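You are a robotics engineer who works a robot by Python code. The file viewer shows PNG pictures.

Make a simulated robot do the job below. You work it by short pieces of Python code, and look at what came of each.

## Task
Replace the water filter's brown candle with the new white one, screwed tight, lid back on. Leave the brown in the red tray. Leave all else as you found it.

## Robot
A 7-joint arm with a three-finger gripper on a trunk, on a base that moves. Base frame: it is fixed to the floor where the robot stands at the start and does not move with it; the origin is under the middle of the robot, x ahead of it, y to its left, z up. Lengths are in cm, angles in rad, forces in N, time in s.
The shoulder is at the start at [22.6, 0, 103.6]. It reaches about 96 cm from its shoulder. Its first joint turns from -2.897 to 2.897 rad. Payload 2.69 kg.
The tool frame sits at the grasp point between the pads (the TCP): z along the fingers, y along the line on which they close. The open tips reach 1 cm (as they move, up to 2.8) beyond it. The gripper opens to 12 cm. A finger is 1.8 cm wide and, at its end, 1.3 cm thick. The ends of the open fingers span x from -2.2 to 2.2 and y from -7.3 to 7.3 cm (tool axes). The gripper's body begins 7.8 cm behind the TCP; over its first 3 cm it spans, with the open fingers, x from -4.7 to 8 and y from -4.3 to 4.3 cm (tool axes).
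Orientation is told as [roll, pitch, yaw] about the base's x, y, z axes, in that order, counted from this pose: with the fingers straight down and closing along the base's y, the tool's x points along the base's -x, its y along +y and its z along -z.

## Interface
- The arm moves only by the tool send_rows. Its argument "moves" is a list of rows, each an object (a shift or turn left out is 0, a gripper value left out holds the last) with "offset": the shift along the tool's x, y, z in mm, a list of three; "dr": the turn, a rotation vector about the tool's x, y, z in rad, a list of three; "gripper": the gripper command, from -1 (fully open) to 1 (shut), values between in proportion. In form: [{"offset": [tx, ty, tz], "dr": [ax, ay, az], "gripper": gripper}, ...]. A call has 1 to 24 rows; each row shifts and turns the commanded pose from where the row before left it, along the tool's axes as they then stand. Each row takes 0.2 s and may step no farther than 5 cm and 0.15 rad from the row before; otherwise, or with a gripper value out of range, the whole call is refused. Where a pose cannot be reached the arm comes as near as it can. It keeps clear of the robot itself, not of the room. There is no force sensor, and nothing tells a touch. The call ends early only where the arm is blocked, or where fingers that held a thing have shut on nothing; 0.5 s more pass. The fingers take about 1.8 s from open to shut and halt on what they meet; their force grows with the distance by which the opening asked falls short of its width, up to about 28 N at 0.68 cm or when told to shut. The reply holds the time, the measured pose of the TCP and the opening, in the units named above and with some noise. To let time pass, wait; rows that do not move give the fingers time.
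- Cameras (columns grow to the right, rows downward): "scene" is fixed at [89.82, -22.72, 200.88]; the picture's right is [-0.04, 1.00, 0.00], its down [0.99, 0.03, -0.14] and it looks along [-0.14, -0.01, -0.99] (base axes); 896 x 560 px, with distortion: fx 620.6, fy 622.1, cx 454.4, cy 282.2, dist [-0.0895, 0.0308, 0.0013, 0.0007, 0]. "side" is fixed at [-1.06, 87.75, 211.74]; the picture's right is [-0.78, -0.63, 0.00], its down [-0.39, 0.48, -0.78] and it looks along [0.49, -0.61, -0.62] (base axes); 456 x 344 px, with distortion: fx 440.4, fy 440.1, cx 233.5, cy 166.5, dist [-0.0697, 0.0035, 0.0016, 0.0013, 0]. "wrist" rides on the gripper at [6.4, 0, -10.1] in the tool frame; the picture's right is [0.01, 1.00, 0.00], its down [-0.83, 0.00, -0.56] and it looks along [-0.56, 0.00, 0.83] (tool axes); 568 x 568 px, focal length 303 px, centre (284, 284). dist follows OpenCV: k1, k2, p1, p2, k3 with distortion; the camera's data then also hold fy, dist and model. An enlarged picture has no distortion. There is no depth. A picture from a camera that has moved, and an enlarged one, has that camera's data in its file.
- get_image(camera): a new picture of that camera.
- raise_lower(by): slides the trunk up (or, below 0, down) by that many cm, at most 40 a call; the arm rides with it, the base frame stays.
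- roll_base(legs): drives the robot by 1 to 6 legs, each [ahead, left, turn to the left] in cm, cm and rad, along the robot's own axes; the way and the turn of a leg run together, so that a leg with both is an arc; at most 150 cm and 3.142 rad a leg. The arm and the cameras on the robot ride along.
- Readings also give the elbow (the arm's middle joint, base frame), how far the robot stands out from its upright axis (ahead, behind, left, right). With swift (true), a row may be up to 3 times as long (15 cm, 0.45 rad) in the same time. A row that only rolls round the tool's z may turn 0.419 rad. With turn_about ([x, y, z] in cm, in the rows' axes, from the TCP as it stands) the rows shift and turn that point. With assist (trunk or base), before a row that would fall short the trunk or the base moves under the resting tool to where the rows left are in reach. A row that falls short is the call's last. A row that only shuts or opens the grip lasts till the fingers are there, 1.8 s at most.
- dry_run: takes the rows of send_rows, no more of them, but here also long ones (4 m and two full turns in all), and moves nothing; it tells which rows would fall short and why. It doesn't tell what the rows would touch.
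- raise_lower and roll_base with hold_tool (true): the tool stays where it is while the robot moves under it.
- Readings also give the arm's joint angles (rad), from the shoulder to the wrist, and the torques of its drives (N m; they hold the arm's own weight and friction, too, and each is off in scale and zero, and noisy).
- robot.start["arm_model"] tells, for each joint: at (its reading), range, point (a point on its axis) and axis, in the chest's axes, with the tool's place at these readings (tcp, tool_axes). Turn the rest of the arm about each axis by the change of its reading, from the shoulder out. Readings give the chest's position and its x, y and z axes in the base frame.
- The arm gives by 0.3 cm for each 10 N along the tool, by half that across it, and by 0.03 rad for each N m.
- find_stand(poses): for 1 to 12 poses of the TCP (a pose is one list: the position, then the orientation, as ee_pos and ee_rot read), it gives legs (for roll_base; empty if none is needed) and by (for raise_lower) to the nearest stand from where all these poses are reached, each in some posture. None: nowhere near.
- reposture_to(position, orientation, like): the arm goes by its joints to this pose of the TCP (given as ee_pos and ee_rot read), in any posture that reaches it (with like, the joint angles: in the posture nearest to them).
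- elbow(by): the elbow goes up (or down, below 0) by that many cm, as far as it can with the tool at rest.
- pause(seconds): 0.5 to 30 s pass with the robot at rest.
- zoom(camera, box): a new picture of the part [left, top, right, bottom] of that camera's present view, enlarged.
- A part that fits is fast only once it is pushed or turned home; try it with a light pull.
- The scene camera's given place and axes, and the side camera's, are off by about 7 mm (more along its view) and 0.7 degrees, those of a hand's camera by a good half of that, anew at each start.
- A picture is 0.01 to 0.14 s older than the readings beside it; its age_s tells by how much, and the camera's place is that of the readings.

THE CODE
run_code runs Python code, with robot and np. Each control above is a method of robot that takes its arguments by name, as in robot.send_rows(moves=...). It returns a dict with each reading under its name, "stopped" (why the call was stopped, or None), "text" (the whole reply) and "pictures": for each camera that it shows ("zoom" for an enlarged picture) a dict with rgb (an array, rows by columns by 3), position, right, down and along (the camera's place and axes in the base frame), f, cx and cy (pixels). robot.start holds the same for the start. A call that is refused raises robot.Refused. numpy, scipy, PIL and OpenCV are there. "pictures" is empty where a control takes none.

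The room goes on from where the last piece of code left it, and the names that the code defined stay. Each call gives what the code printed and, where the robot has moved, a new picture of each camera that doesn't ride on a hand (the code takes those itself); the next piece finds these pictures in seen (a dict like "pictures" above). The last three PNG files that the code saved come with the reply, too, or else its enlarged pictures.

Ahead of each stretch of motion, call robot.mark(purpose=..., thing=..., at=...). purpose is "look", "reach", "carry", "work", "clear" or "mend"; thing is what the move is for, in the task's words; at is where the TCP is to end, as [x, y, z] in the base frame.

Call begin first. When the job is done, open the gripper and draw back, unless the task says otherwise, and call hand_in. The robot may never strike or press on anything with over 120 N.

Request:
begin()

```text
The code runs in /workdir/runs/start0.
t: 0.0
ee_pos: [56.59, 26.44, 110.46]
ee_rot: [0.0, -0.001, -0.001]
width: 12.0
joint angles: [-1.604, 1.95, 1.073, 1.702, -2.051, -1.972, -0.297]
joint torques: [-0.75, 15.7, -9.39, -3.1, -0.07, -0.23, -0.21]
elbow: [24.39, 32.93, 118.56]
trunk travel left (down, up): [-61.3, 0.0]
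robot x, y, heading: [-0.16, 0.07, -0.002]
stands out: [61.3, 30.6, 39.9, 30.6]
chest position: [12.63, -0.05, 103.67]
chest axes: [[1.0, 0.0, 0.0], [0.0, 1.0, 0.0], [0.0, 0.0, 1.0]]
at 0 s; pictures: scene, side
```

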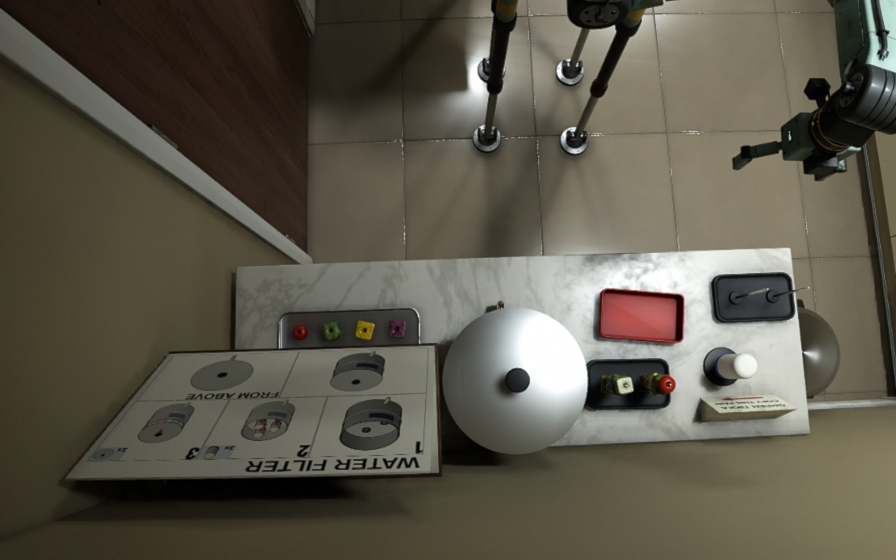

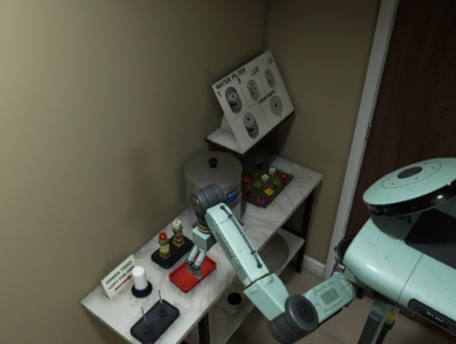

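```python
from PIL import Image
import cv2, json
print({k:(v if k!='pictures' else list(v)) for k,v in robot.start.items()})
def save(p,name,rot=0):
    im=Image.fromarray(p['rgb'])
    if rot: im=im.rotate(rot,expand=True)
    im.save(name)
z=robot.zoom(camera='scene',box=[60,320,450,500]); p=z['pictures']['zoom']; print({k:v for k,v in p.items() if k!='rgb'},p['rgb'].shape); save(p,'a.png',180)
z=robot.zoom(camera='scene',box=[560,240,840,450]); save(z['pictures']['zoom'],'b.png')
z=robot.zoom(camera='side',box=[80,130,280,344]); save(z['pictures']['zoom'],'c.png')
```

```text
{'stopped': None, 'text': 't: 0.0\nee_pos: [56.59, 26.44, 110.46]\nee_rot: [0.0, -0.001, -0.001]\nwidth: 12.0\njoint angles: [-1.604, 1.95, 1.073, 1.702, -2.051, -1.972, -0.297]\njoint torques: [-0.75, 15.7, -9.39, -3.1, -0.07, -0.23, -0.21]\nelbow: [24.39, 32.93, 118.56]\ntrunk travel left (down, up): [-61.3, 0.0]\nrobot x, y, heading: [-0.16, 0.07, -0.002]\nstands out: [61.3, 30.6, 39.9, 30.6]\nchest position: [12.63, -0.05, 103.67]\nchest axes: [[1.0, 0.0, 0.0], [0.0, 1.0, 0.0], [0.0, 0.0, 1.0]]', 't': 0.0, 'ee_pos': [56.59, 26.44, 110.46], 'ee_rot': [0.0, -0.001, -0.001], 'width': 12.0, 'joint angles': [-1.604, 1.95, 1.073, 1.702, -2.051, -1.972, -0.297], 'joint torques': [-0.75, 15.7, -9.39, -3.1, -0.07, -0.23, -0.21], 'elbow': [24.39, 32.93, 118.56], 'trunk travel left (down, up)': [-61.3, 0.0], 'robot x, y, heading': [-0.16, 0.07, -0.002], 'stands out': [61.3, 30.6, 39.9, 30.6], 'chest position': [12.63, -0.05, 103.67], 'chest axes': [[1.0, 0.0, 0.0], [0.0, 1.0, 0.0], [0.0, 0.0, 1.0]], 'pictures': ['scene', 'wrist', 'side'], 'arm_model': {'at': [-1.60396, 1.94988, 1.07303, 1.70239, -2.05111, -1.97257, -0.29636], 'range': [[-2.86234, 2.86234], [-1.15192, 2.16421], [-2.56563, 2.56563], [0.03491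, 2.56563], [-2.86234, 2.86234], [-2.00713, 2.00713], [-3.00197, 3.00197]], 'point': [[10.0, 0.0, 10.0], [10.0, 0.0, 0.0], [9.67, 10.03, 4.0], [12.01, 32.9, 14.89], [22.45, 33.0, 20.9], [44.01, 26.44, 30.47], [44.01, 26.44, 23.47]], 'axis': [[0.0, 0.0, -1.0], [0.9994, 0.0332, 0.0], [-0.0308, 0.9285, 0.3701], [0.4665, 0.3409, -0.8162], [0.8804, -0.268, 0.3912], [-0.2912, -0.9567, 0.0001], [0.0002, -0.0002, -1.0]], 'slides': [False, False, False, False, False, False, False], 'tcp': [44.01, 26.43, 6.93], 'tool_axes': [[-1.0, -0.0009, -0.0002], [-0.0009, 1.0, -0.0002], [0.0002, -0.0002, -1.0]]}}
{'position': array([ 89.82, -22.72, 200.88]), 'right': array([-0.0351,  0.9994,  0.    ]), 'down': array([ 0.9891,  0.0347, -0.1434]), 'along': array([-0.1433, -0.005 , -0.9897]), 'f': 1365.6, 'cx': 905.7, 'cy': -8.8, 'age_s': 0.04} (563, 896, 3)
at 0 s; pictures: a.png, b.png, c.png
```

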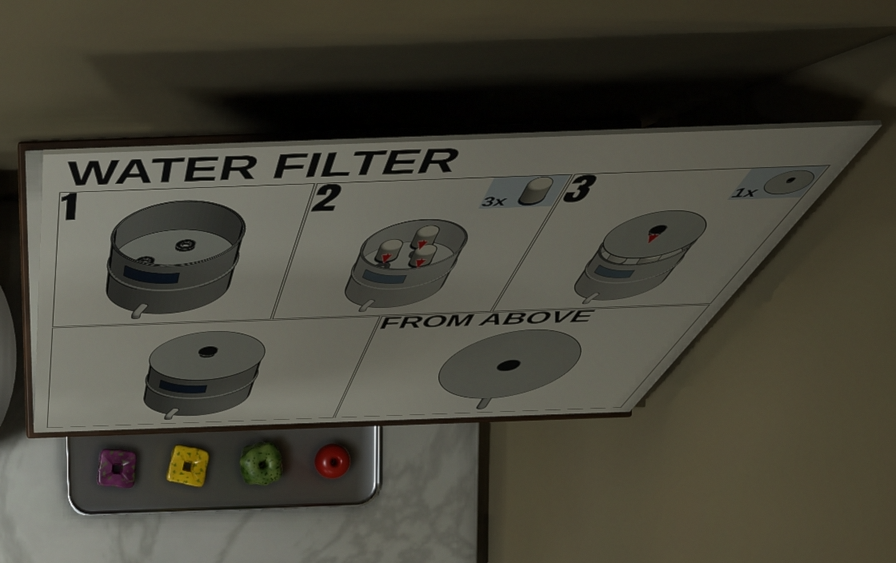

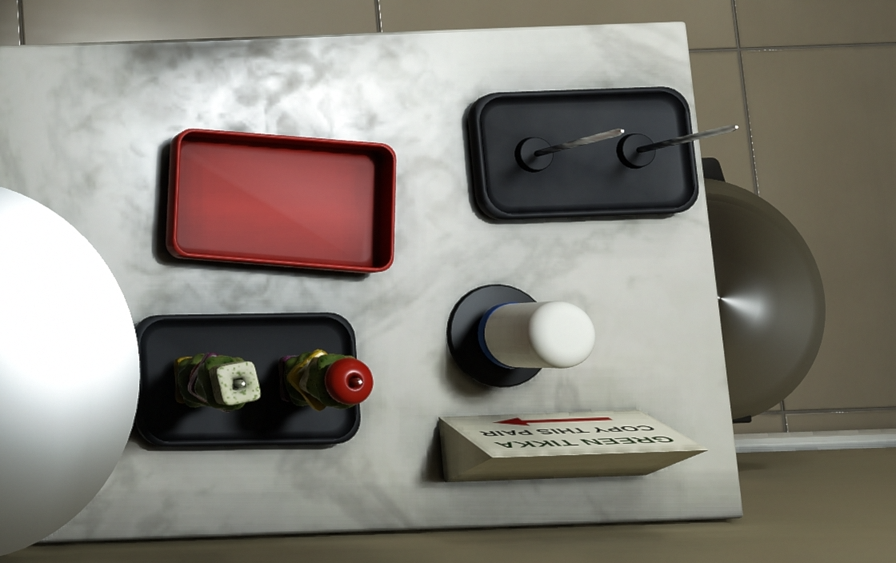

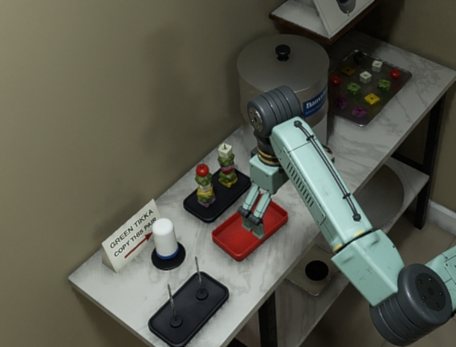

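```python
w=robot.get_image(camera='wrist')['pictures']['wrist']; save(w,'a.png'); print({k:v for k,v in w.items() if k!='rgb'})
W0=w
z=robot.zoom(camera='side',box=[170,130,280,230]); ZS1=z['pictures']['zoom']; save(ZS1,'b.png');print({k:v for k,v in ZS1.items() if k!='rgb'},ZS1['rgb'].shape)
z=robot.zoom(camera='scene',box=[420,280,620,470]); ZC1=z['pictures']['zoom']; save(ZC1,'c.png');print({k:v for k,v in ZC1.items() if k!='rgb'},ZC1['rgb'].shape)
for c in ['scene','side']:
    print({k:v for k,v in robot.start['pictures'][c].items() if k!='rgb'})
```

```text
{'position': array([ 50.13,  26.53, 120.7 ]), 'right': array([-0.0059,  1.    , -0.    ]), 'down': array([0.8308, 0.0049, 0.5565]), 'along': array([ 0.5565,  0.0033, -0.8308]), 'f': 302.6, 'cx': 284.0, 'cy': 284.0, 'age_s': 0.035}
{'position': array([ -1.06,  87.75, 211.74]), 'right': array([-0.7785, -0.6276,  0.    ]), 'down': array([-0.3891,  0.4827, -0.7846]), 'along': array([ 0.4924, -0.6109, -0.62  ]), 'f': 1523.2, 'cx': 257.5, 'cy': 126.5, 'age_s': 0.025} (347, 456, 3)
{'position': array([ 89.82, -22.72, 200.88]), 'right': array([-0.0351,  0.9994,  0.    ]), 'down': array([ 0.9891,  0.0347, -0.1434]), 'along': array([-0.1433, -0.005 , -0.9897]), 'f': 1821.1, 'cx': 252.8, 'cy': 6.5, 'age_s': 0.04} (563, 896, 3)
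{'position': array([ 89.82, -22.72, 200.88]), 'right': array([-0.0351,  0.9994,  0.    ]), 'down': array([ 0.9891,  0.0347, -0.1434]), 'along': array([-0.1433, -0.005 , -0.9897]), 'f': 620.6, 'cx': 454.4, 'cy': 282.2, 'fy': 622.1, 'dist': array([-0.0895,  0.0308,  0.0013,  0.0007,  0.    ]), 'model': 'radial', 'age_s': 0.04}
{'position': array([ -1.06,  87.75, 211.74]), 'right': array([-0.7785, -0.6276,  0.    ]), 'down': array([-0.3891,  0.4827, -0.7846]), 'along': array([ 0.4924, -0.6109, -0.62  ]), 'f': 440.4, 'cx': 233.5, 'cy': 166.5, 'fy': 440.1, 'dist': array([-0.0697,  0.0035,  0.0016,  0.0013,  0.    ]), 'model': 'radial', 'age_s': 0.025}
at 0 s; pictures: a.png, b.png, c.png
```

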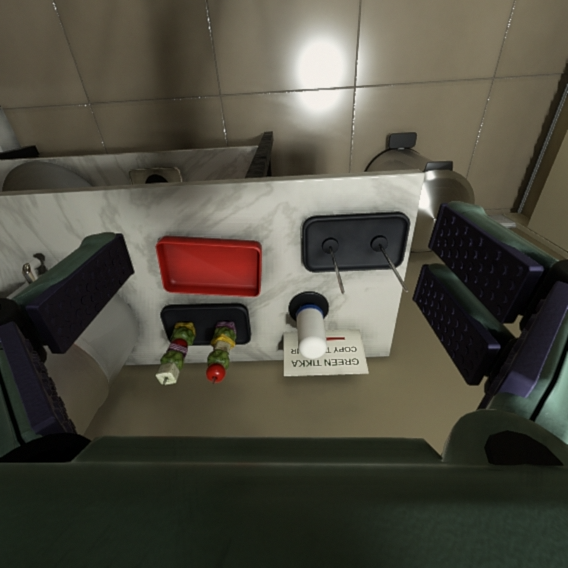

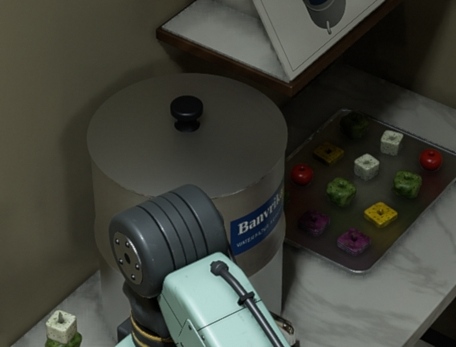

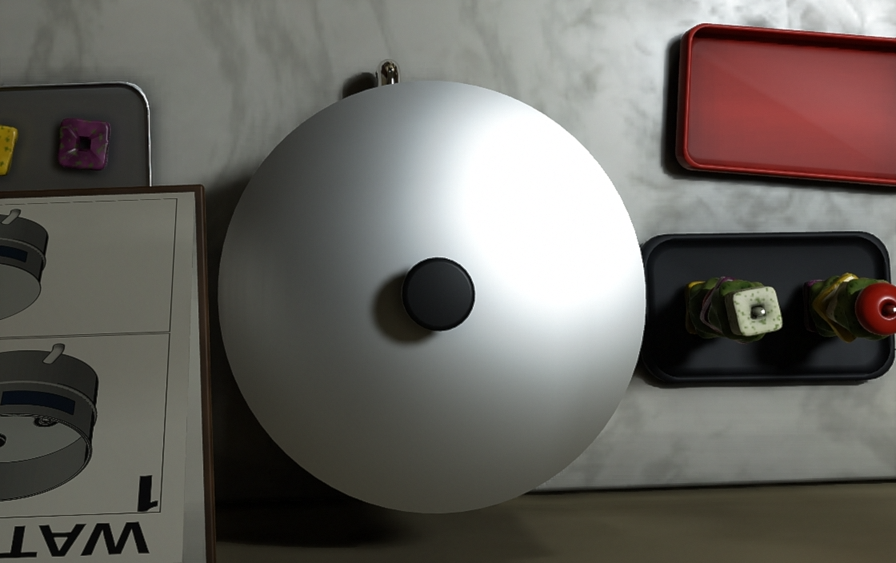

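```python
def ray(p,u,v):
    if 'dist' in p:
        K=np.array([[p['f'],0,p['cx']],[0,p.get('fy',p['f']),p['cy']],[0,0,1.]])
        x,y=cv2.undistortPoints(np.array([[[u,v]]],float),K,np.array(p['dist'],float))[0,0]
    else:
        x=(u-p['cx'])/p['f']; y=(v-p['cy'])/p.get('fy',p['f'])
    d=np.array(p['along'])+x*np.array(p['right'])+y*np.array(p['down'])
    return np.array(p['position'],float),d/np.linalg.norm(d)
def proj(p,P):
    P=np.atleast_2d(np.array(P,float))-p['position']
    c=np.stack([P@p['right'],P@p['down'],P@p['along']],1)
    K=np.array([[p['f'],0,p['cx']],[0,p.get('fy',p['f']),p['cy']],[0,0,1.]])
    return cv2.projectPoints(c,np.zeros(3),np.zeros(3),K,np.array(p.get('dist',np.zeros(5)),float))[0][:,0].squeeze()
def atz(p,u,v,z):
    o,d=ray(p,u,v); return o+d*(z-o[2])/d[2]
def tri(*obs):
    A=np.zeros((3,3));b=np.zeros(3);R=[]
    for p,u,v in obs:
        o,d=ray(p,u,v);M=np.eye(3)-np.outer(d,d);A+=M;b+=M@o;R.append((o,M))
    X=np.linalg.solve(A,b)
    return X.round(2),[round(float(np.linalg.norm(M@(X-o))),2) for o,M in R]
np.set_printoptions(precision=3,suppress=True)
SC=robot.start['pictures']['scene'];SD=robot.start['pictures']['side']
print('knob top',tri((ZC1,439,294),(ZS1,186.5,105)))
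print('candle top',tri((SC,746,365),(SD,138,270),(W0,313,348)))
print('table corner near-left', tri((SC,791,248),(W0,423,172)))
print('table corner far-left', tri((SC,809,434),(W0,390,357),(SD,80,301)))
print('tomato', tri((SC,668,384),(W0,215,375),(SD,162,236)))
z=robot.zoom(camera='side',box=[90,230,190,330]); ZS2=z['pictures']['zoom']; save(ZS2,'a.png')
z=robot.zoom(camera='wrist',box=[250,260,380,390]); ZW1=z['pictures']['zoom']; save(ZW1,'b.png')
z=robot.zoom(camera='scene',box=[660,320,810,415]); ZC2=z['pictures']['zoom']; save(ZC2,'c.png')
```

```text
knob top (array([ 90.65, -13.24, 107.22]), [0.03, 0.03])
candle top (array([87.05, 31.7 , 85.77]), [0.26, 0.88, 0.78])
table corner near-left (array([61.41, 47.84, 73.75]), [0.41, 0.41])
table corner far-left (array([100.44,  49.99,  75.07]), [0.28, 0.58, 0.82])
tomato (array([90.85, 15.85, 88.  ]), [0.28, 0.74, 0.69])
at 0 s; pictures: a.png, b.png, c.png
```

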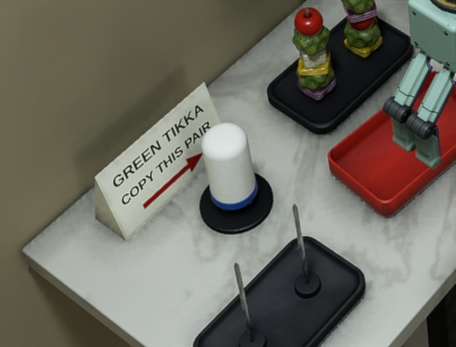

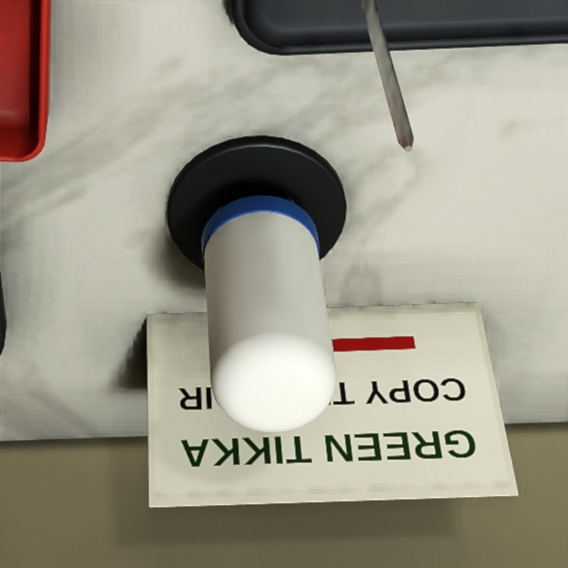

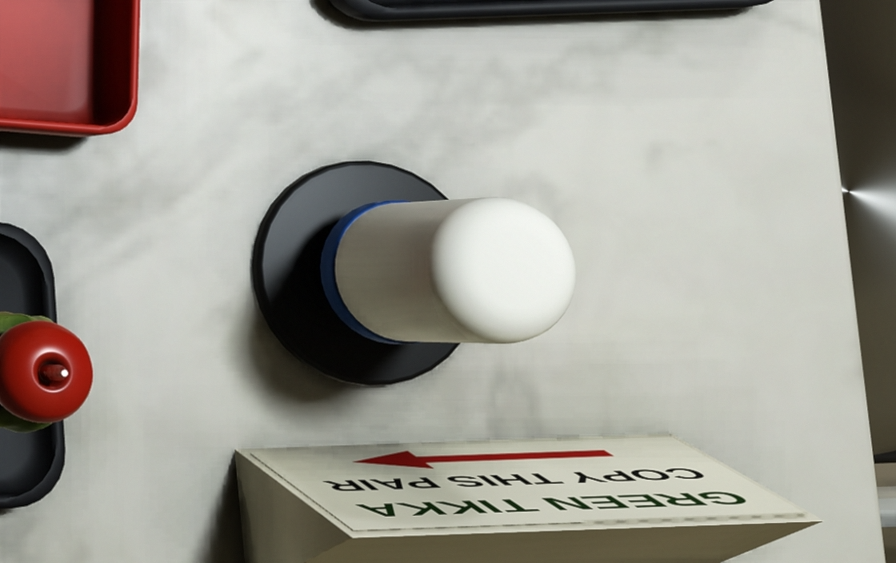

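```python
def ortho(p,z,x0,x1,y0,y1,s=8,grid=5):
    xs=np.arange(x0,x1,1/s);ys=np.arange(y0,y1,1/s)
    X,Y=np.meshgrid(xs,ys,indexing='ij')
    uv=proj(p,np.stack([X.ravel(),Y.ravel(),np.full(X.size,z)],1)).reshape(X.shape+(2,)).astype(np.float32)
    im=cv2.remap(p['rgb'],uv[...,0],uv[...,1],cv2.INTER_CUBIC).copy()
    ov=im.copy()
    for x in range(int(np.ceil(x0/grid))*grid,int(x1),grid):
        r=int((x-x0)*s);cv2.line(ov,(0,r),(im.shape[1],r),(0,255,255),1);
    for y in range(int(np.ceil(y0/grid))*grid,int(y1),grid):
        c=int((y-y0)*s);cv2.line(ov,(c,0),(c,im.shape[0]),(0,255,255),1)
    im=cv2.addWeighted(im,.8,ov,.2,0)
    for x in range(int(np.ceil(x0/grid))*grid,int(x1),grid):
        cv2.putText(im,str(x),(0,int((x-x0)*s)),0,.4,(255,255,0),1)
    for y in range(int(np.ceil(y0/grid))*grid,int(y1),grid):
        cv2.putText(im,str(y),(int((y-y0)*s),10),0,.4,(255,255,0),1)
    return im
Image.fromarray(ortho(SC,74.5,50,108,-72,56)).save('a.png')
z=robot.zoom(camera='side',box=[230,130,340,230]); ZS3=z['pictures']['zoom']; save(ZS3,'b.png')
z=robot.zoom(camera='wrist',box=[0,170,280,450]); ZW2=z['pictures']['zoom']; save(ZW2,'c.png')
```

```text
at 0 s; pictures: a.png, b.png, c.png
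```

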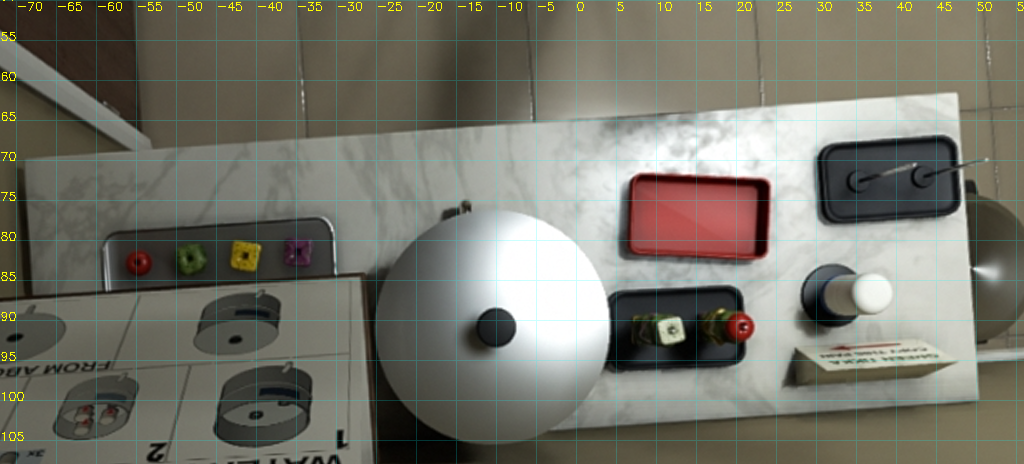

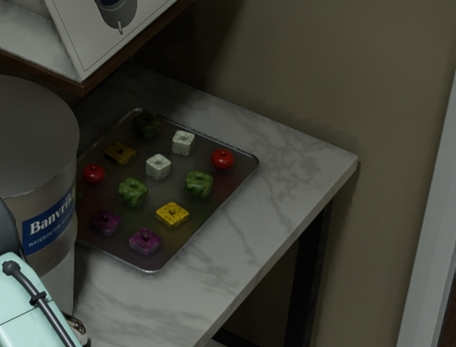

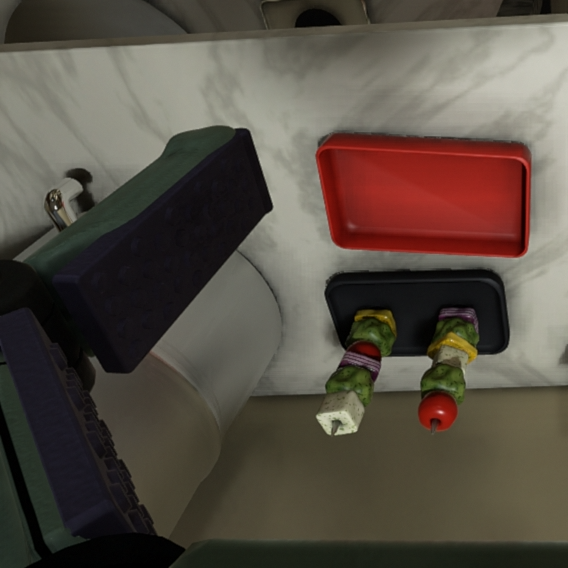

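```python
from scipy.optimize import least_squares
print('shelf FL',tri((ZC1,204,185),(ZS1,291,86)))
print('shelf BL',tri((SC,441,476),(ZS1,157,29)))
print('board top L',tri((SC,438,474),(SD,212,85)))
print('board top R',tri((SC,66,481),(SD,269,50)))
print('table FR',tri((SC,237,267),(ZS3,357,157)))
print('tomato tray',tri((SC,300,332),(ZS3,223,157)))
print('tap',tri((ZC1,390,68),(ZW2,55,200),(ZS3,80,325)))
def fitcirc(obs,x0):
    def res(q):
        return [np.hypot(*(atz(p,u,v,q[2])[:2]-q[:2]))-q[3] for p,u,v in obs]
    r=least_squares(res,x0);return r.x,r.fun
obs=[(ZC1,219,296),(ZC1,646,298),(ZC1,432,81),(ZC1,432,513),(ZS1,87,138),(ZS1,288,132),(ZS1,188,73),(ZS1,110,177),(ZS1,250,187)]
print(fitcirc(obs,[90,-13,103,11.5]))
print('red tray corners', tri((SC,602,290),(ZW2,320,137)), tri((SC,684,293),(ZW2,532,143),(ZS2,385,209)),tri((SC,683,343),(ZW2,528,256),(ZS2,326,156)))
z=robot.zoom(camera='side',box=[178,142,250,198]); ZS4=z['pictures']['zoom']
Image.fromarray(np.clip(ZS4['rgb'].astype(float)*2.2,0,255).astype(np.uint8)).resize((912,694),Image.BICUBIC).save('a.png')
z=robot.zoom(camera='scene',box=[310,340,430,470]); save(z['pictures']['zoom'],'b.png',180)
z=robot.zoom(camera='scene',box=[120,385,310,470]); save(z['pictures']['zoom'],'c.png',180)
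```

```text
shelf FL (array([ 85.39, -25.51, 105.21]), [0.14, 0.14])
shelf BL (array([105.22, -24.27, 105.37]), [0.13, 0.13])
board top L (array([100.42, -24.37, 132.23]), [0.43, 0.43])
board top R (array([103.41, -66.31, 131.36]), [0.49, 0.49])
table FR (array([ 69.68, -69.05,  74.6 ]), [0.3, 0.3])
tomato tray (array([ 82.77, -54.09,  77.45]), [0.37, 0.37])
tap (array([ 75.92, -14.18,  79.75]), [0.26, 0.9, 0.75])
(array([ 90.582, -13.248, 103.152,  11.446]), array([-0.215, -0.04 , -0.249, -0.022,  0.034,  0.016,  0.222, -0.111,
        0.366]))
red tray corners (array([71.8 ,  6.49, 75.6 ]), [0.57, 0.57]) (array([72.34, 23.32, 77.05]), [0.12, 1.13, 1.03]) (array([82.52, 22.65, 77.47]), [0.23, 0.68, 0.56])
at 0 s; pictures: a.png, b.png, c.png
```

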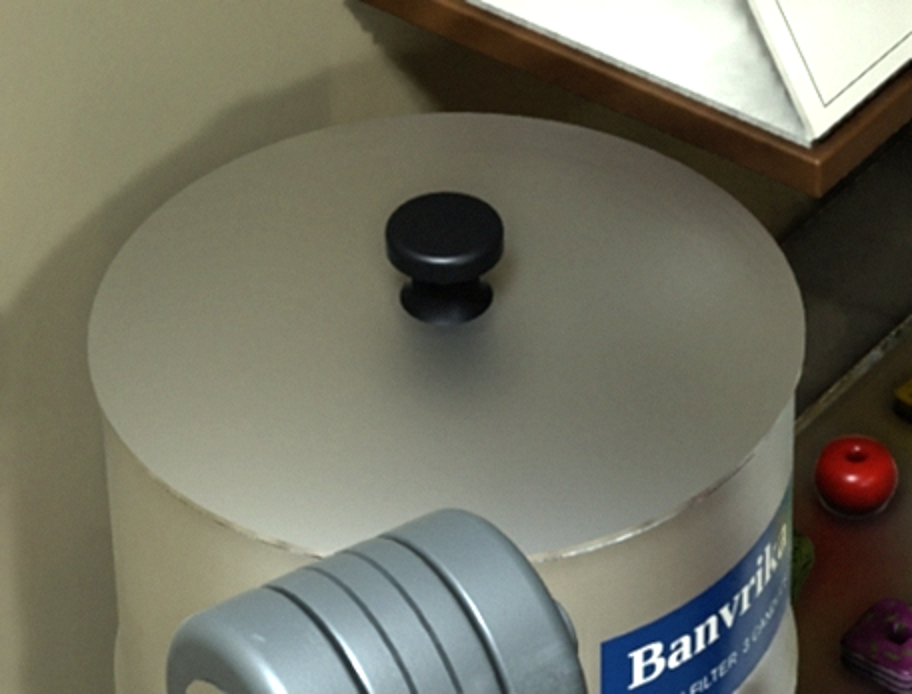

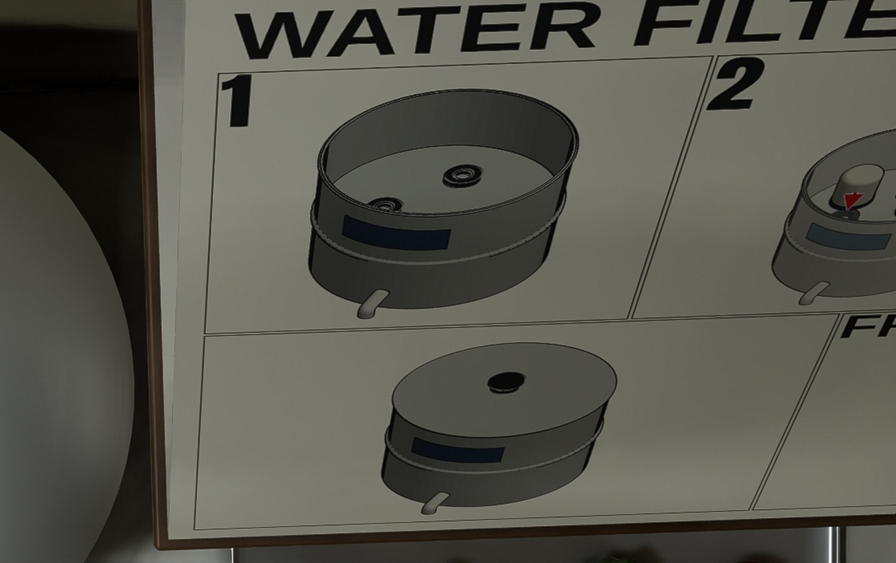

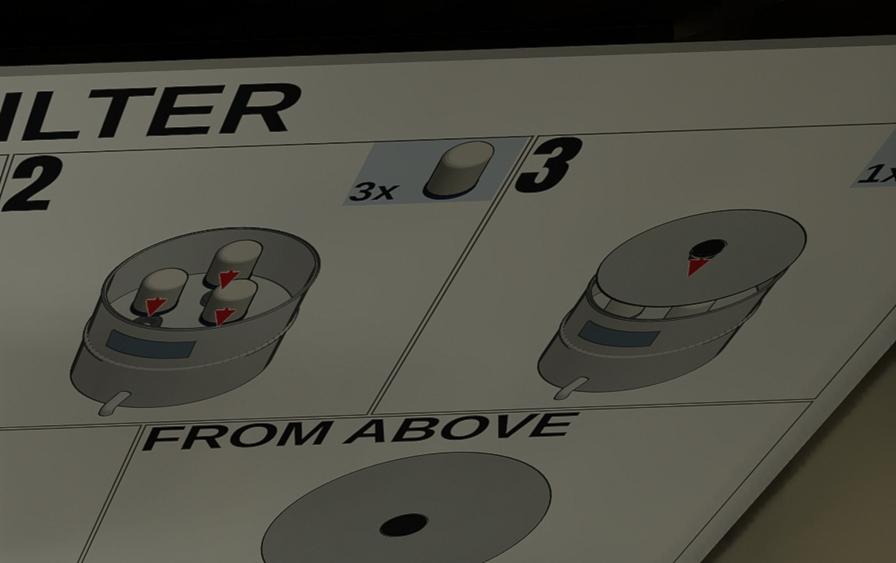

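```python
from scipy.spatial.transform import Rotation as Rot, Slerp
AM=robot.start['arm_model']
AT=np.array(AM['at']);RG=np.array(AM['range']);PT=np.array(AM['point']);AX=np.array(AM['axis']);AX/=np.linalg.norm(AX,axis=1)[:,None]
def fk(q,allp=False):
    R=np.eye(3);t=np.zeros(3);pts=[]
    for i in range(7):
        pts.append(R@PT[i]+t)
        Ri=Rot.from_rotvec(AX[i]*(q[i]-AT[i])).as_matrix()
        ti=PT[i]-Ri@PT[i]
        t=R@ti+t;R=R@Ri
    p=R@np.array(AM['tcp'])+t;Rt=R@np.array(AM['tool_axes']).T
    return (p,Rt,np.array(pts)) if allp else (p,Rt)
R0=np.diag([-1.,1,-1])
def RM(rpy): return Rot.from_euler('xyz',rpy).as_matrix()@R0
def ik(p,R,q0,w=1e-2):
    def res(q):
        a,b=fk(q);return np.r_[a-p,20*Rot.from_matrix(R@b.T).as_rotvec(),w*(q-q0)]
    r=least_squares(res,np.clip(q0,RG[:,0]+1e-3,RG[:,1]-1e-3),bounds=(RG[:,0],RG[:,1]))
    return r.x,np.linalg.norm(r.fun[:6])
for d in [35,40,45,50,55,60]:
    out=[]
    for zz in [110,113,115,117,119,121]:
        q,e=ik(np.array([10+d,-13,zz-103.67]),RM([0,0,0]),AT)
        out.append(round(e,2))
    print(d,out,ik(np.array([10+d,-13,114-103.67]),RM([0,0,0]),AT)[0])
poses=[[90.6,-13.2,106,0,0,0],[90.6,-13.2,115,0,0,0],[96,-15,115,0,0,0],[96,-15,98,0,0,0],[87,31,84,0,0,0],[77,15,84,0,0,0],[68,-5,79,0,0,0]]
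print(robot.find_stand(poses=poses)['text'])
```

```text
35 [np.float64(0.0), np.float64(0.0), np.float64(0.0), np.float64(0.0), np.float64(0.0), np.float64(0.9)] [-0.8    2.164  1.049  1.795 -2.296 -1.853 -1.266]
40 [np.float64(0.0), np.float64(0.0), np.float64(0.0), np.float64(0.0), np.float64(0.12), np.float64(1.14)] [-0.725  2.164  1.152  1.652 -2.228 -1.866 -1.158]
45 [np.float64(0.0), np.float64(0.0), np.float64(0.0), np.float64(0.0), np.float64(0.37), np.float64(1.38)] [-0.635  2.164  1.255  1.486 -2.168 -1.88  -1.043]
50 [np.float64(0.0), np.float64(0.0), np.float64(0.0), np.float64(0.0), np.float64(0.62), np.float64(1.63)] [-0.522  2.148  1.346  1.29  -2.095 -1.908 -0.926]
55 [np.float64(0.0), np.float64(0.0), np.float64(0.0), np.float64(0.0), np.float64(0.91), np.float64(1.92)] [-0.377  2.091  1.376  1.047 -1.957 -1.976 -0.802]
60 [np.float64(0.0), np.float64(0.0), np.float64(0.0), np.float64(0.29), np.float64(1.3), np.float64(2.3)] [-0.183  2.079  1.484  0.693 -1.853 -2.007 -0.595]
legs: [[22.5, -22.5, 0.0]]
by: 0.0
at 0 s; pictures: scene, side
```

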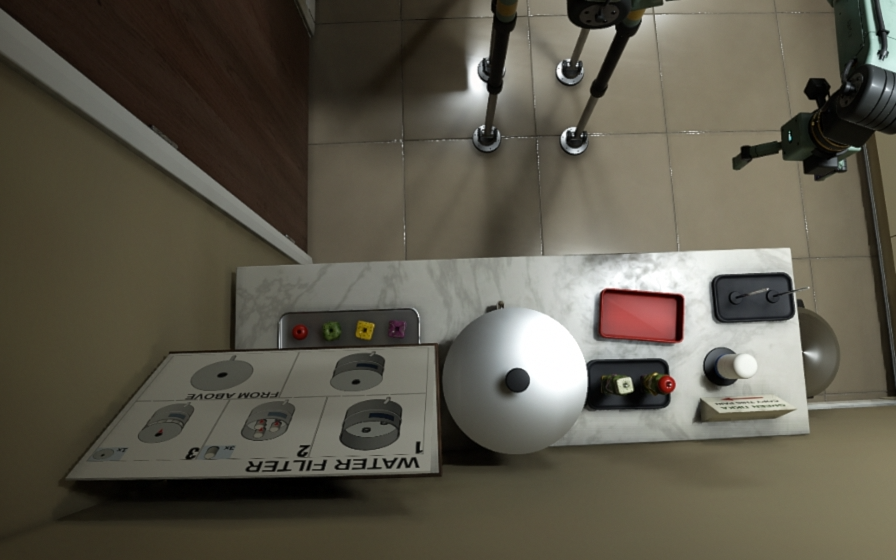

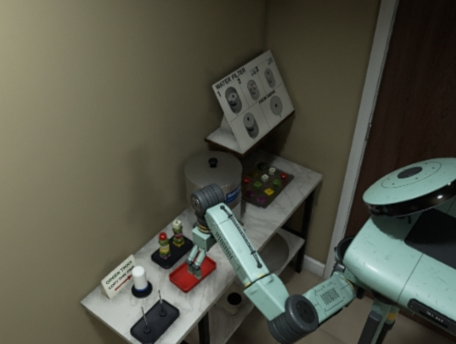

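```python
z=robot.zoom(camera='scene',box=[720,60,896,200]); ZG=z['pictures']['zoom']
im=np.clip(ZG['rgb'].astype(float)**0.7*255**0.3*1.2,0,255).astype(np.uint8).copy()
p0=np.array(robot.start['ee_pos'])
for t in [[0,0,0],[0,-6,1],[0,-7.3,1],[0,6,1],[6.4,0,-10.1],[8,0,-10.1],[-4.7,0,-10],[0,-4.3,-8],[0,0,-23.5]]:
    u,v=proj(ZG,p0+R0@np.array(t));cv2.circle(im,(int(u),int(v)),3,(255,0,0),-1);cv2.putText(im,str(t),(int(u),int(v)),0,.4,(255,255,0),1)
Image.fromarray(im).save('a.png')
z=robot.zoom(camera='side',box=[165,195,245,290]); ZG2=z['pictures']['zoom']
im=cv2.resize(ZG2['rgb'],None,fx=2,fy=2,interpolation=cv2.INTER_CUBIC)
for t in [[0,0,0],[0,-6,1],[0,-7.3,1],[2.2,7.3,1],[-2.2,7.3,1],[6.4,0,-10.1],[-4.7,0,-10],[0,0,-23.5]]:
    u,v=2*proj(ZG2,p0+R0@np.array(t));cv2.circle(im,(int(u),int(v)),3,(255,0,0),-1);cv2.putText(im,str(t),(int(u),int(v)),0,.4,(255,255,0),1)
Image.fromarray(im).save('b.png')
print('candle dia',144/ZC2['f']*((np.array([87,31.7,85])-ZC2['position'])@ZC2['along']))
print('knob dia',74/ZC1['f']*((np.array([90.6,-13.2,107])-ZC1['position'])@ZC1['along']))
ch=np.array([12.63+19.5,0,103.67])
q=AT
for P in [[90.6,-13.2,106],[68,-5,79],[96,-15,116],[96,-15,98],[77,15,84],[87,31,84]]:
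    q,e=ik(np.array(P)-ch,R0,q);print(P,q,round(e,3),fk(q,True)[2][3]+ch)
```

```text
candle dia 4.71856610958904
knob dia 3.7690247586623467
[90.6, -13.2, 106] [-0.611  2.057  1.37   1.544 -2.061 -1.761 -1.03 ] 0.0 [ 69.898  15.246 121.124]
[68, -5, 79] [-1.     2.164  1.826  2.566 -1.755 -0.955 -1.422] 0.55 [ 61.406  23.674 123.064]
[96, -15, 116] [-0.335  2.164  1.445  1.009 -2.041 -1.967 -0.809] 0.0 [ 71.228   6.416 124.171]
[96, -15, 98] [-0.494  1.949  1.526  1.444 -1.941 -1.659 -0.975] 0.0 [ 73.205  12.735 117.099]
[77, 15, 84] [-1.53   1.774  1.557  2.226 -1.741 -1.458 -0.688] 0.0 [ 47.104  35.067 111.   ]
[87, 31, 84] [-1.418  1.721  1.616  1.623 -1.719 -1.518 -0.198] 0.0 [ 51.043  34.659 108.912]
at 0 s; pictures: a.png, b.png
```

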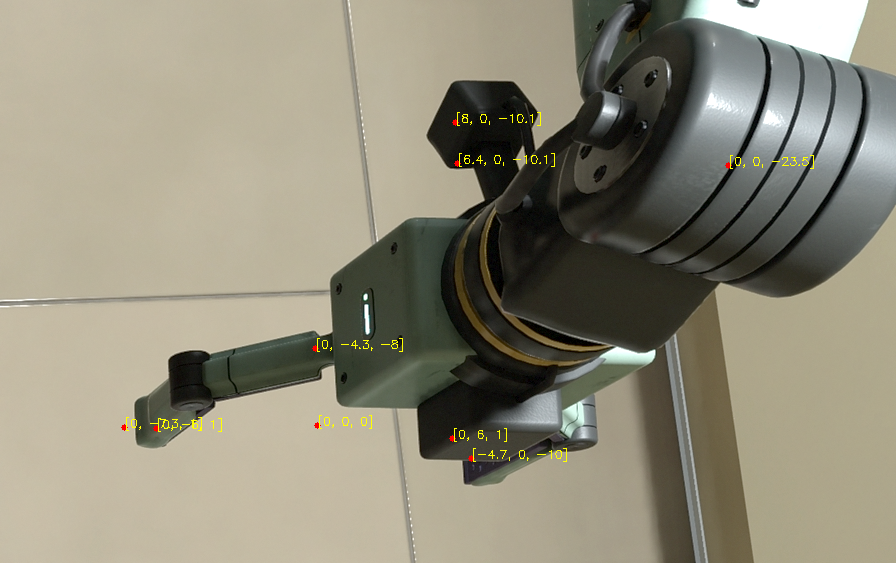

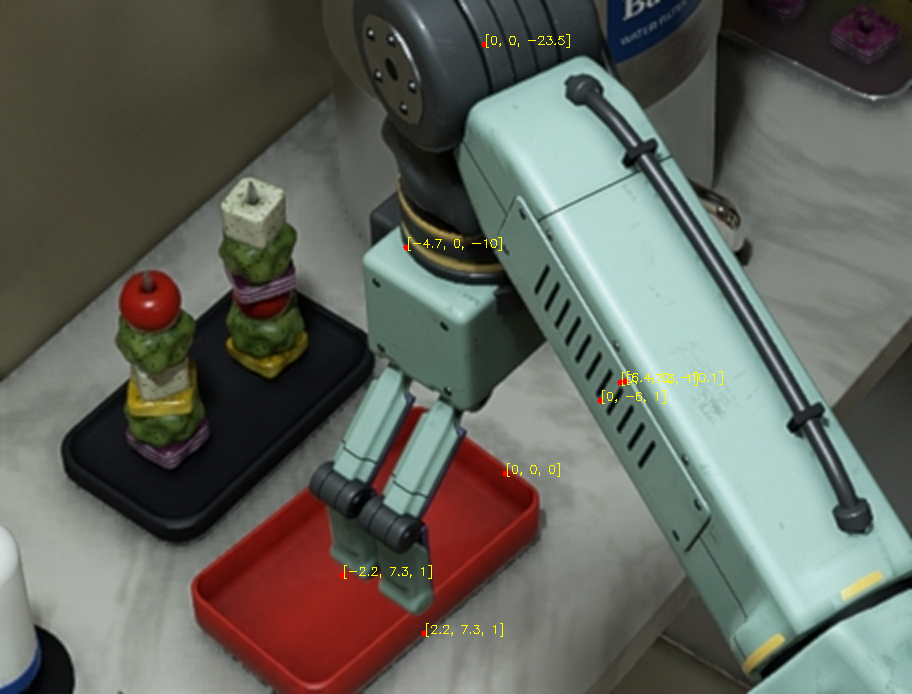

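```python
from scipy.interpolate import PchipInterpolator
S={'last':robot.start,'P':np.array(robot.start['ee_pos']),'R':RM(robot.start['ee_rot']),'g':-1.}
def g_of(w): return float(np.clip(1-w/6,-1,1))
def show(r):
    print({k:r.get(k) for k in ['stopped','t','ee_pos','ee_rot','width','joint angles','joint torques','chest position']})
def mkrows(Ps,Rs,gs=None):
    rows=[];P=S['P'];R=S['R']
    for i,(p,r) in enumerate(zip(Ps,Rs)):
        row={'offset':(10*R.T@(p-P)).tolist(),'dr':Rot.from_matrix(R.T@r).as_rotvec().tolist()}
        if gs is not None: row['gripper']=float(gs[i])
        rows.append(row);P=p;R=r
    return rows
def plan(pts,rpy=None,w=None,step=4.,rstep=.12,n=None,blend=3.):
    # polyline with rounded corners, eased speed
    pts=[S['P']]+[np.array(p,float) for p in pts]
    dense=[pts[0]]
    for i in range(1,len(pts)-1):
        a,b,c=pts[i-1:i+2];la=np.linalg.norm(b-a);lc=np.linalg.norm(c-b);r=min(blend,la/2,lc/2)
        A=b+(a-b)/la*r;C=b+(c-b)/lc*r
        dense+= [(1-t)**2*A+2*t*(1-t)*b+t*t*C for t in np.linspace(0,1,9)]
    dense.append(pts[-1]);dense=np.array(dense)
    s=np.r_[0,np.cumsum(np.linalg.norm(np.diff(dense,axis=0),axis=1))];L=s[-1]
    R1=S['R'] if rpy is None else RM(rpy)
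    rv=Rot.from_matrix(R1@S['R'].T).as_rotvec()
    if n is None:
        n=1
        while True:
            v=np.minimum(np.minimum(np.arange(1,n+1),np.arange(n,0,-1))/2.5,1);v/=v.sum()
            if v.max()*L<=step and v.max()*np.linalg.norm(rv)<=rstep:break
            n+=1
    v=np.minimum(np.minimum(np.arange(1,n+1),np.arange(n,0,-1))/2.5,1);f=np.cumsum(v)/v.sum()
    Ps=np.array([[np.interp(x*L,s,dense[:,k]) for k in range(3)] for x in f])
    Rs=[Rot.from_rotvec(rv*x).as_matrix()@S['R'] for x in f]
    gs=None if w is None else [g_of(w)]*n
    return Ps,Rs,gs
def run(Ps,Rs,gs=None,quiet=False,**kw):
    for i in range(0,len(Ps),24):
        r=robot.send_rows(moves=mkrows(Ps[i:i+24],Rs[i:i+24],None if gs is None else gs[i:i+24]),**kw)
        S['last']=r
        if r['stopped']:
            S['P']=np.array(r['ee_pos']);S['R']=RM(r['ee_rot']);print('STOPPED',r['text']);return r
        j=min(i+24,len(Ps))-1;S['P']=np.array(Ps[j]);S['R']=Rs[j]
    if not quiet: show(r);print('cmd',S['P'])
    return r
def go(pts,rpy=None,w=None,quiet=False,**kw): return run(*plan(pts,rpy,w,**kw),quiet=quiet)
def grip(w):
    r=robot.send_rows(moves=[{'gripper':g_of(w)}]);S['last']=r;show(r);return r
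def wrist(name=None):
    p=robot.get_image(camera='wrist')['pictures']['wrist']
    if name: save(p,name)
    return p
def zoom(c,box,name=None,gam=1):
    p=robot.zoom(camera=c,box=[int(b) for b in box])['pictures']['zoom']
    if name: Image.fromarray((255*(p['rgb']/255.)**gam).astype(np.uint8)).save(name)
    return p
robot.mark(purpose='reach',thing="water filter's lid",at=[90.6,-13.5,107.5])
r=robot.roll_base(legs=[[17,0,0]]);print(r['text'])
S['P']=np.array(r['ee_pos']);S['R']=RM(r['ee_rot'])
W1=wrist('a.png')
r=go([[84,-4,116]],rpy=[0,0,0],w=7)
W2=wrist('b.png')
```

```text
t: 1.8
ee_pos: [73.78, 26.59, 110.49]
ee_rot: [-0.001, 0.001, 0.004]
width: 12.0
joint angles: [-1.604, 1.95, 1.073, 1.702, -2.051, -1.972, -0.297]
joint torques: [-0.68, 15.13, -9.44, -3.62, 0.07, -0.17, -0.16]
elbow: [42.15, 33.14, 118.72]
trunk travel left (down, up): [-61.3, 0.0]
robot x, y, heading: [17.39, -0.39, 0.001]
stands out: [61.3, 30.6, 39.9, 30.6]
chest position: [29.82, -0.03, 103.58]
chest axes: [[1.0, 0.002, -0.0002], [-0.002, 1.0, 0.0], [0.0002, 0.0, 1.0]]
{'stopped': None, 't': 4.2, 'ee_pos': [84.01, -3.98, 115.89], 'ee_rot': [0.001, 0.002, 0.004], 'width': 6.94, 'joint angles': [-0.84, 2.119, 1.134, 1.527, -2.149, -1.967, -0.934], 'joint torques': [-0.68, 14.71, -9.19, -3.98, 0.04, -0.12, -0.05], 'chest position': [29.88, -0.03, 103.74]}
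cmd [ 84.  -4. 116.]
at 4 s; pictures: scene, side, a.png, b.png
```

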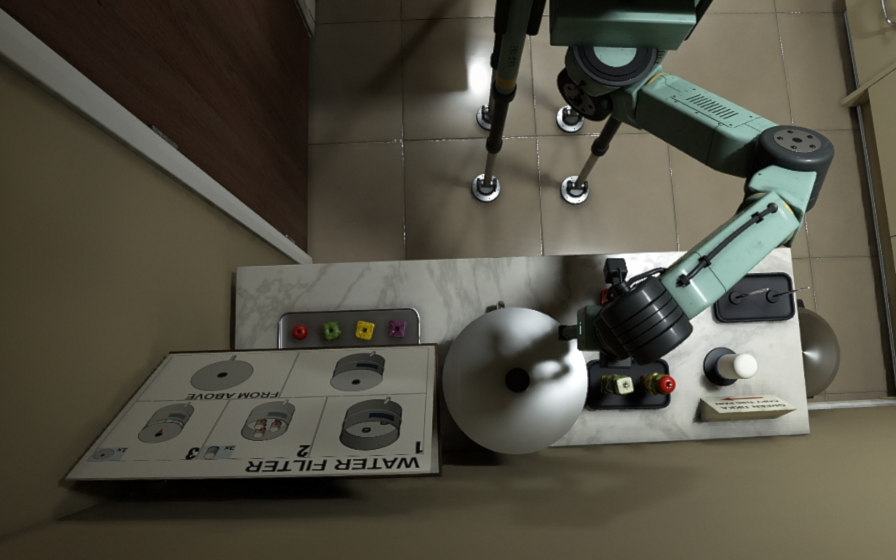

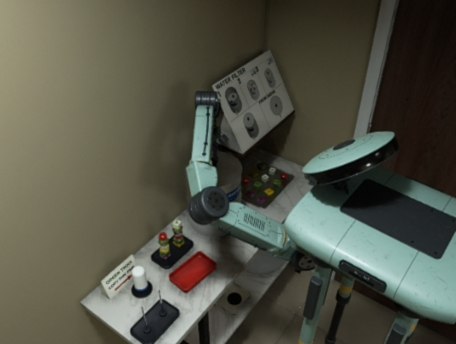

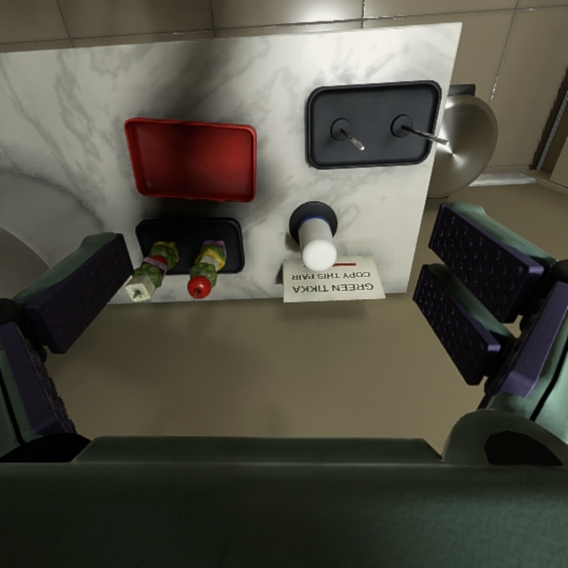

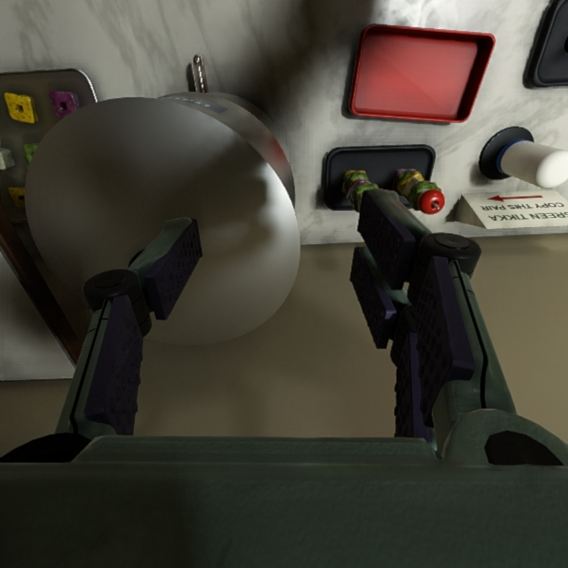

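```python
ZW2a=zoom('wrist',[0,30,240,270],'a.png',.6)
ZW2b=zoom('wrist',[328,10,568,250],'b.png',.8)
ZSa=zoom('side',[95,215,225,344]);Image.fromarray(cv2.resize((255*(ZSa['rgb']/255.)**.7).astype(np.uint8),None,fx=2,fy=2,interpolation=cv2.INTER_CUBIC)).save('c.png')
```

```text
at 4 s; pictures: a.png, b.png, c.png
```

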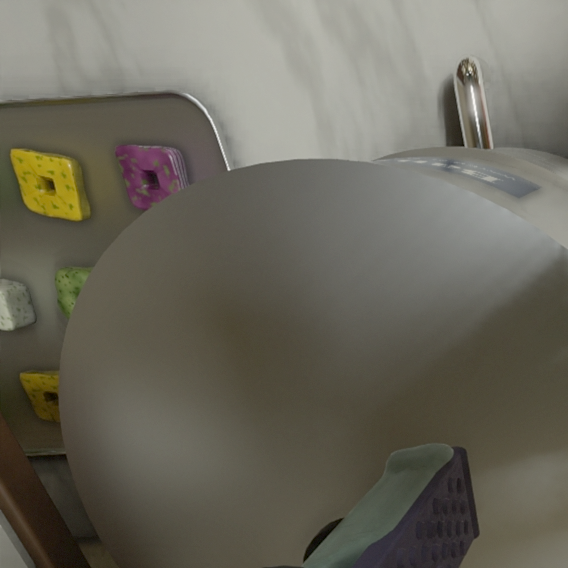

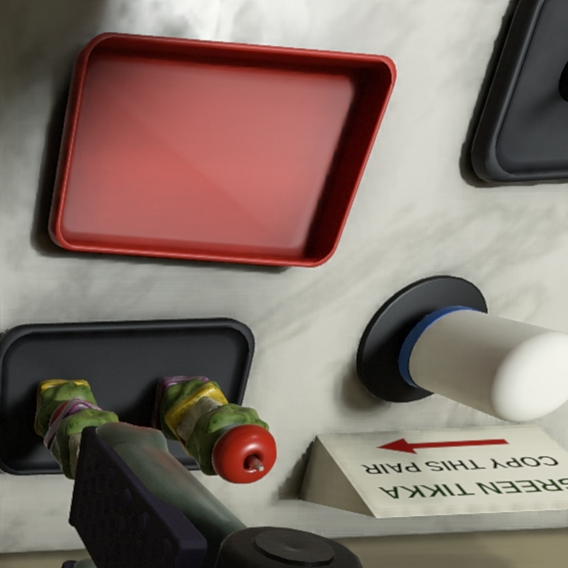

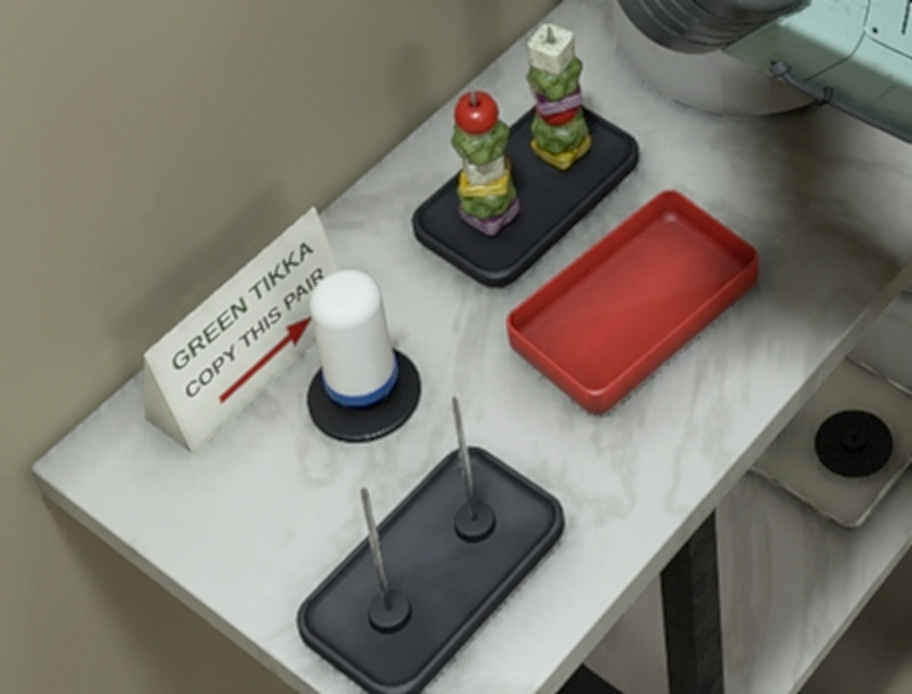

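```python
ZCa=zoom('scene',[560,240,840,450])
ZCb=zoom('scene',[330,270,600,470],'a.png',.6)
Image.fromarray(cv2.resize(W1['rgb'][0:330,100:500],None,fx=3,fy=3,interpolation=cv2.INTER_CUBIC)).save('b.png')
Image.fromarray(cv2.resize(W0['rgb'][150:400,0:440],None,fx=3,fy=3,interpolation=cv2.INTER_CUBIC)).save('c.png')
```

```text
at 4 s; pictures: a.png, b.png, c.png
```

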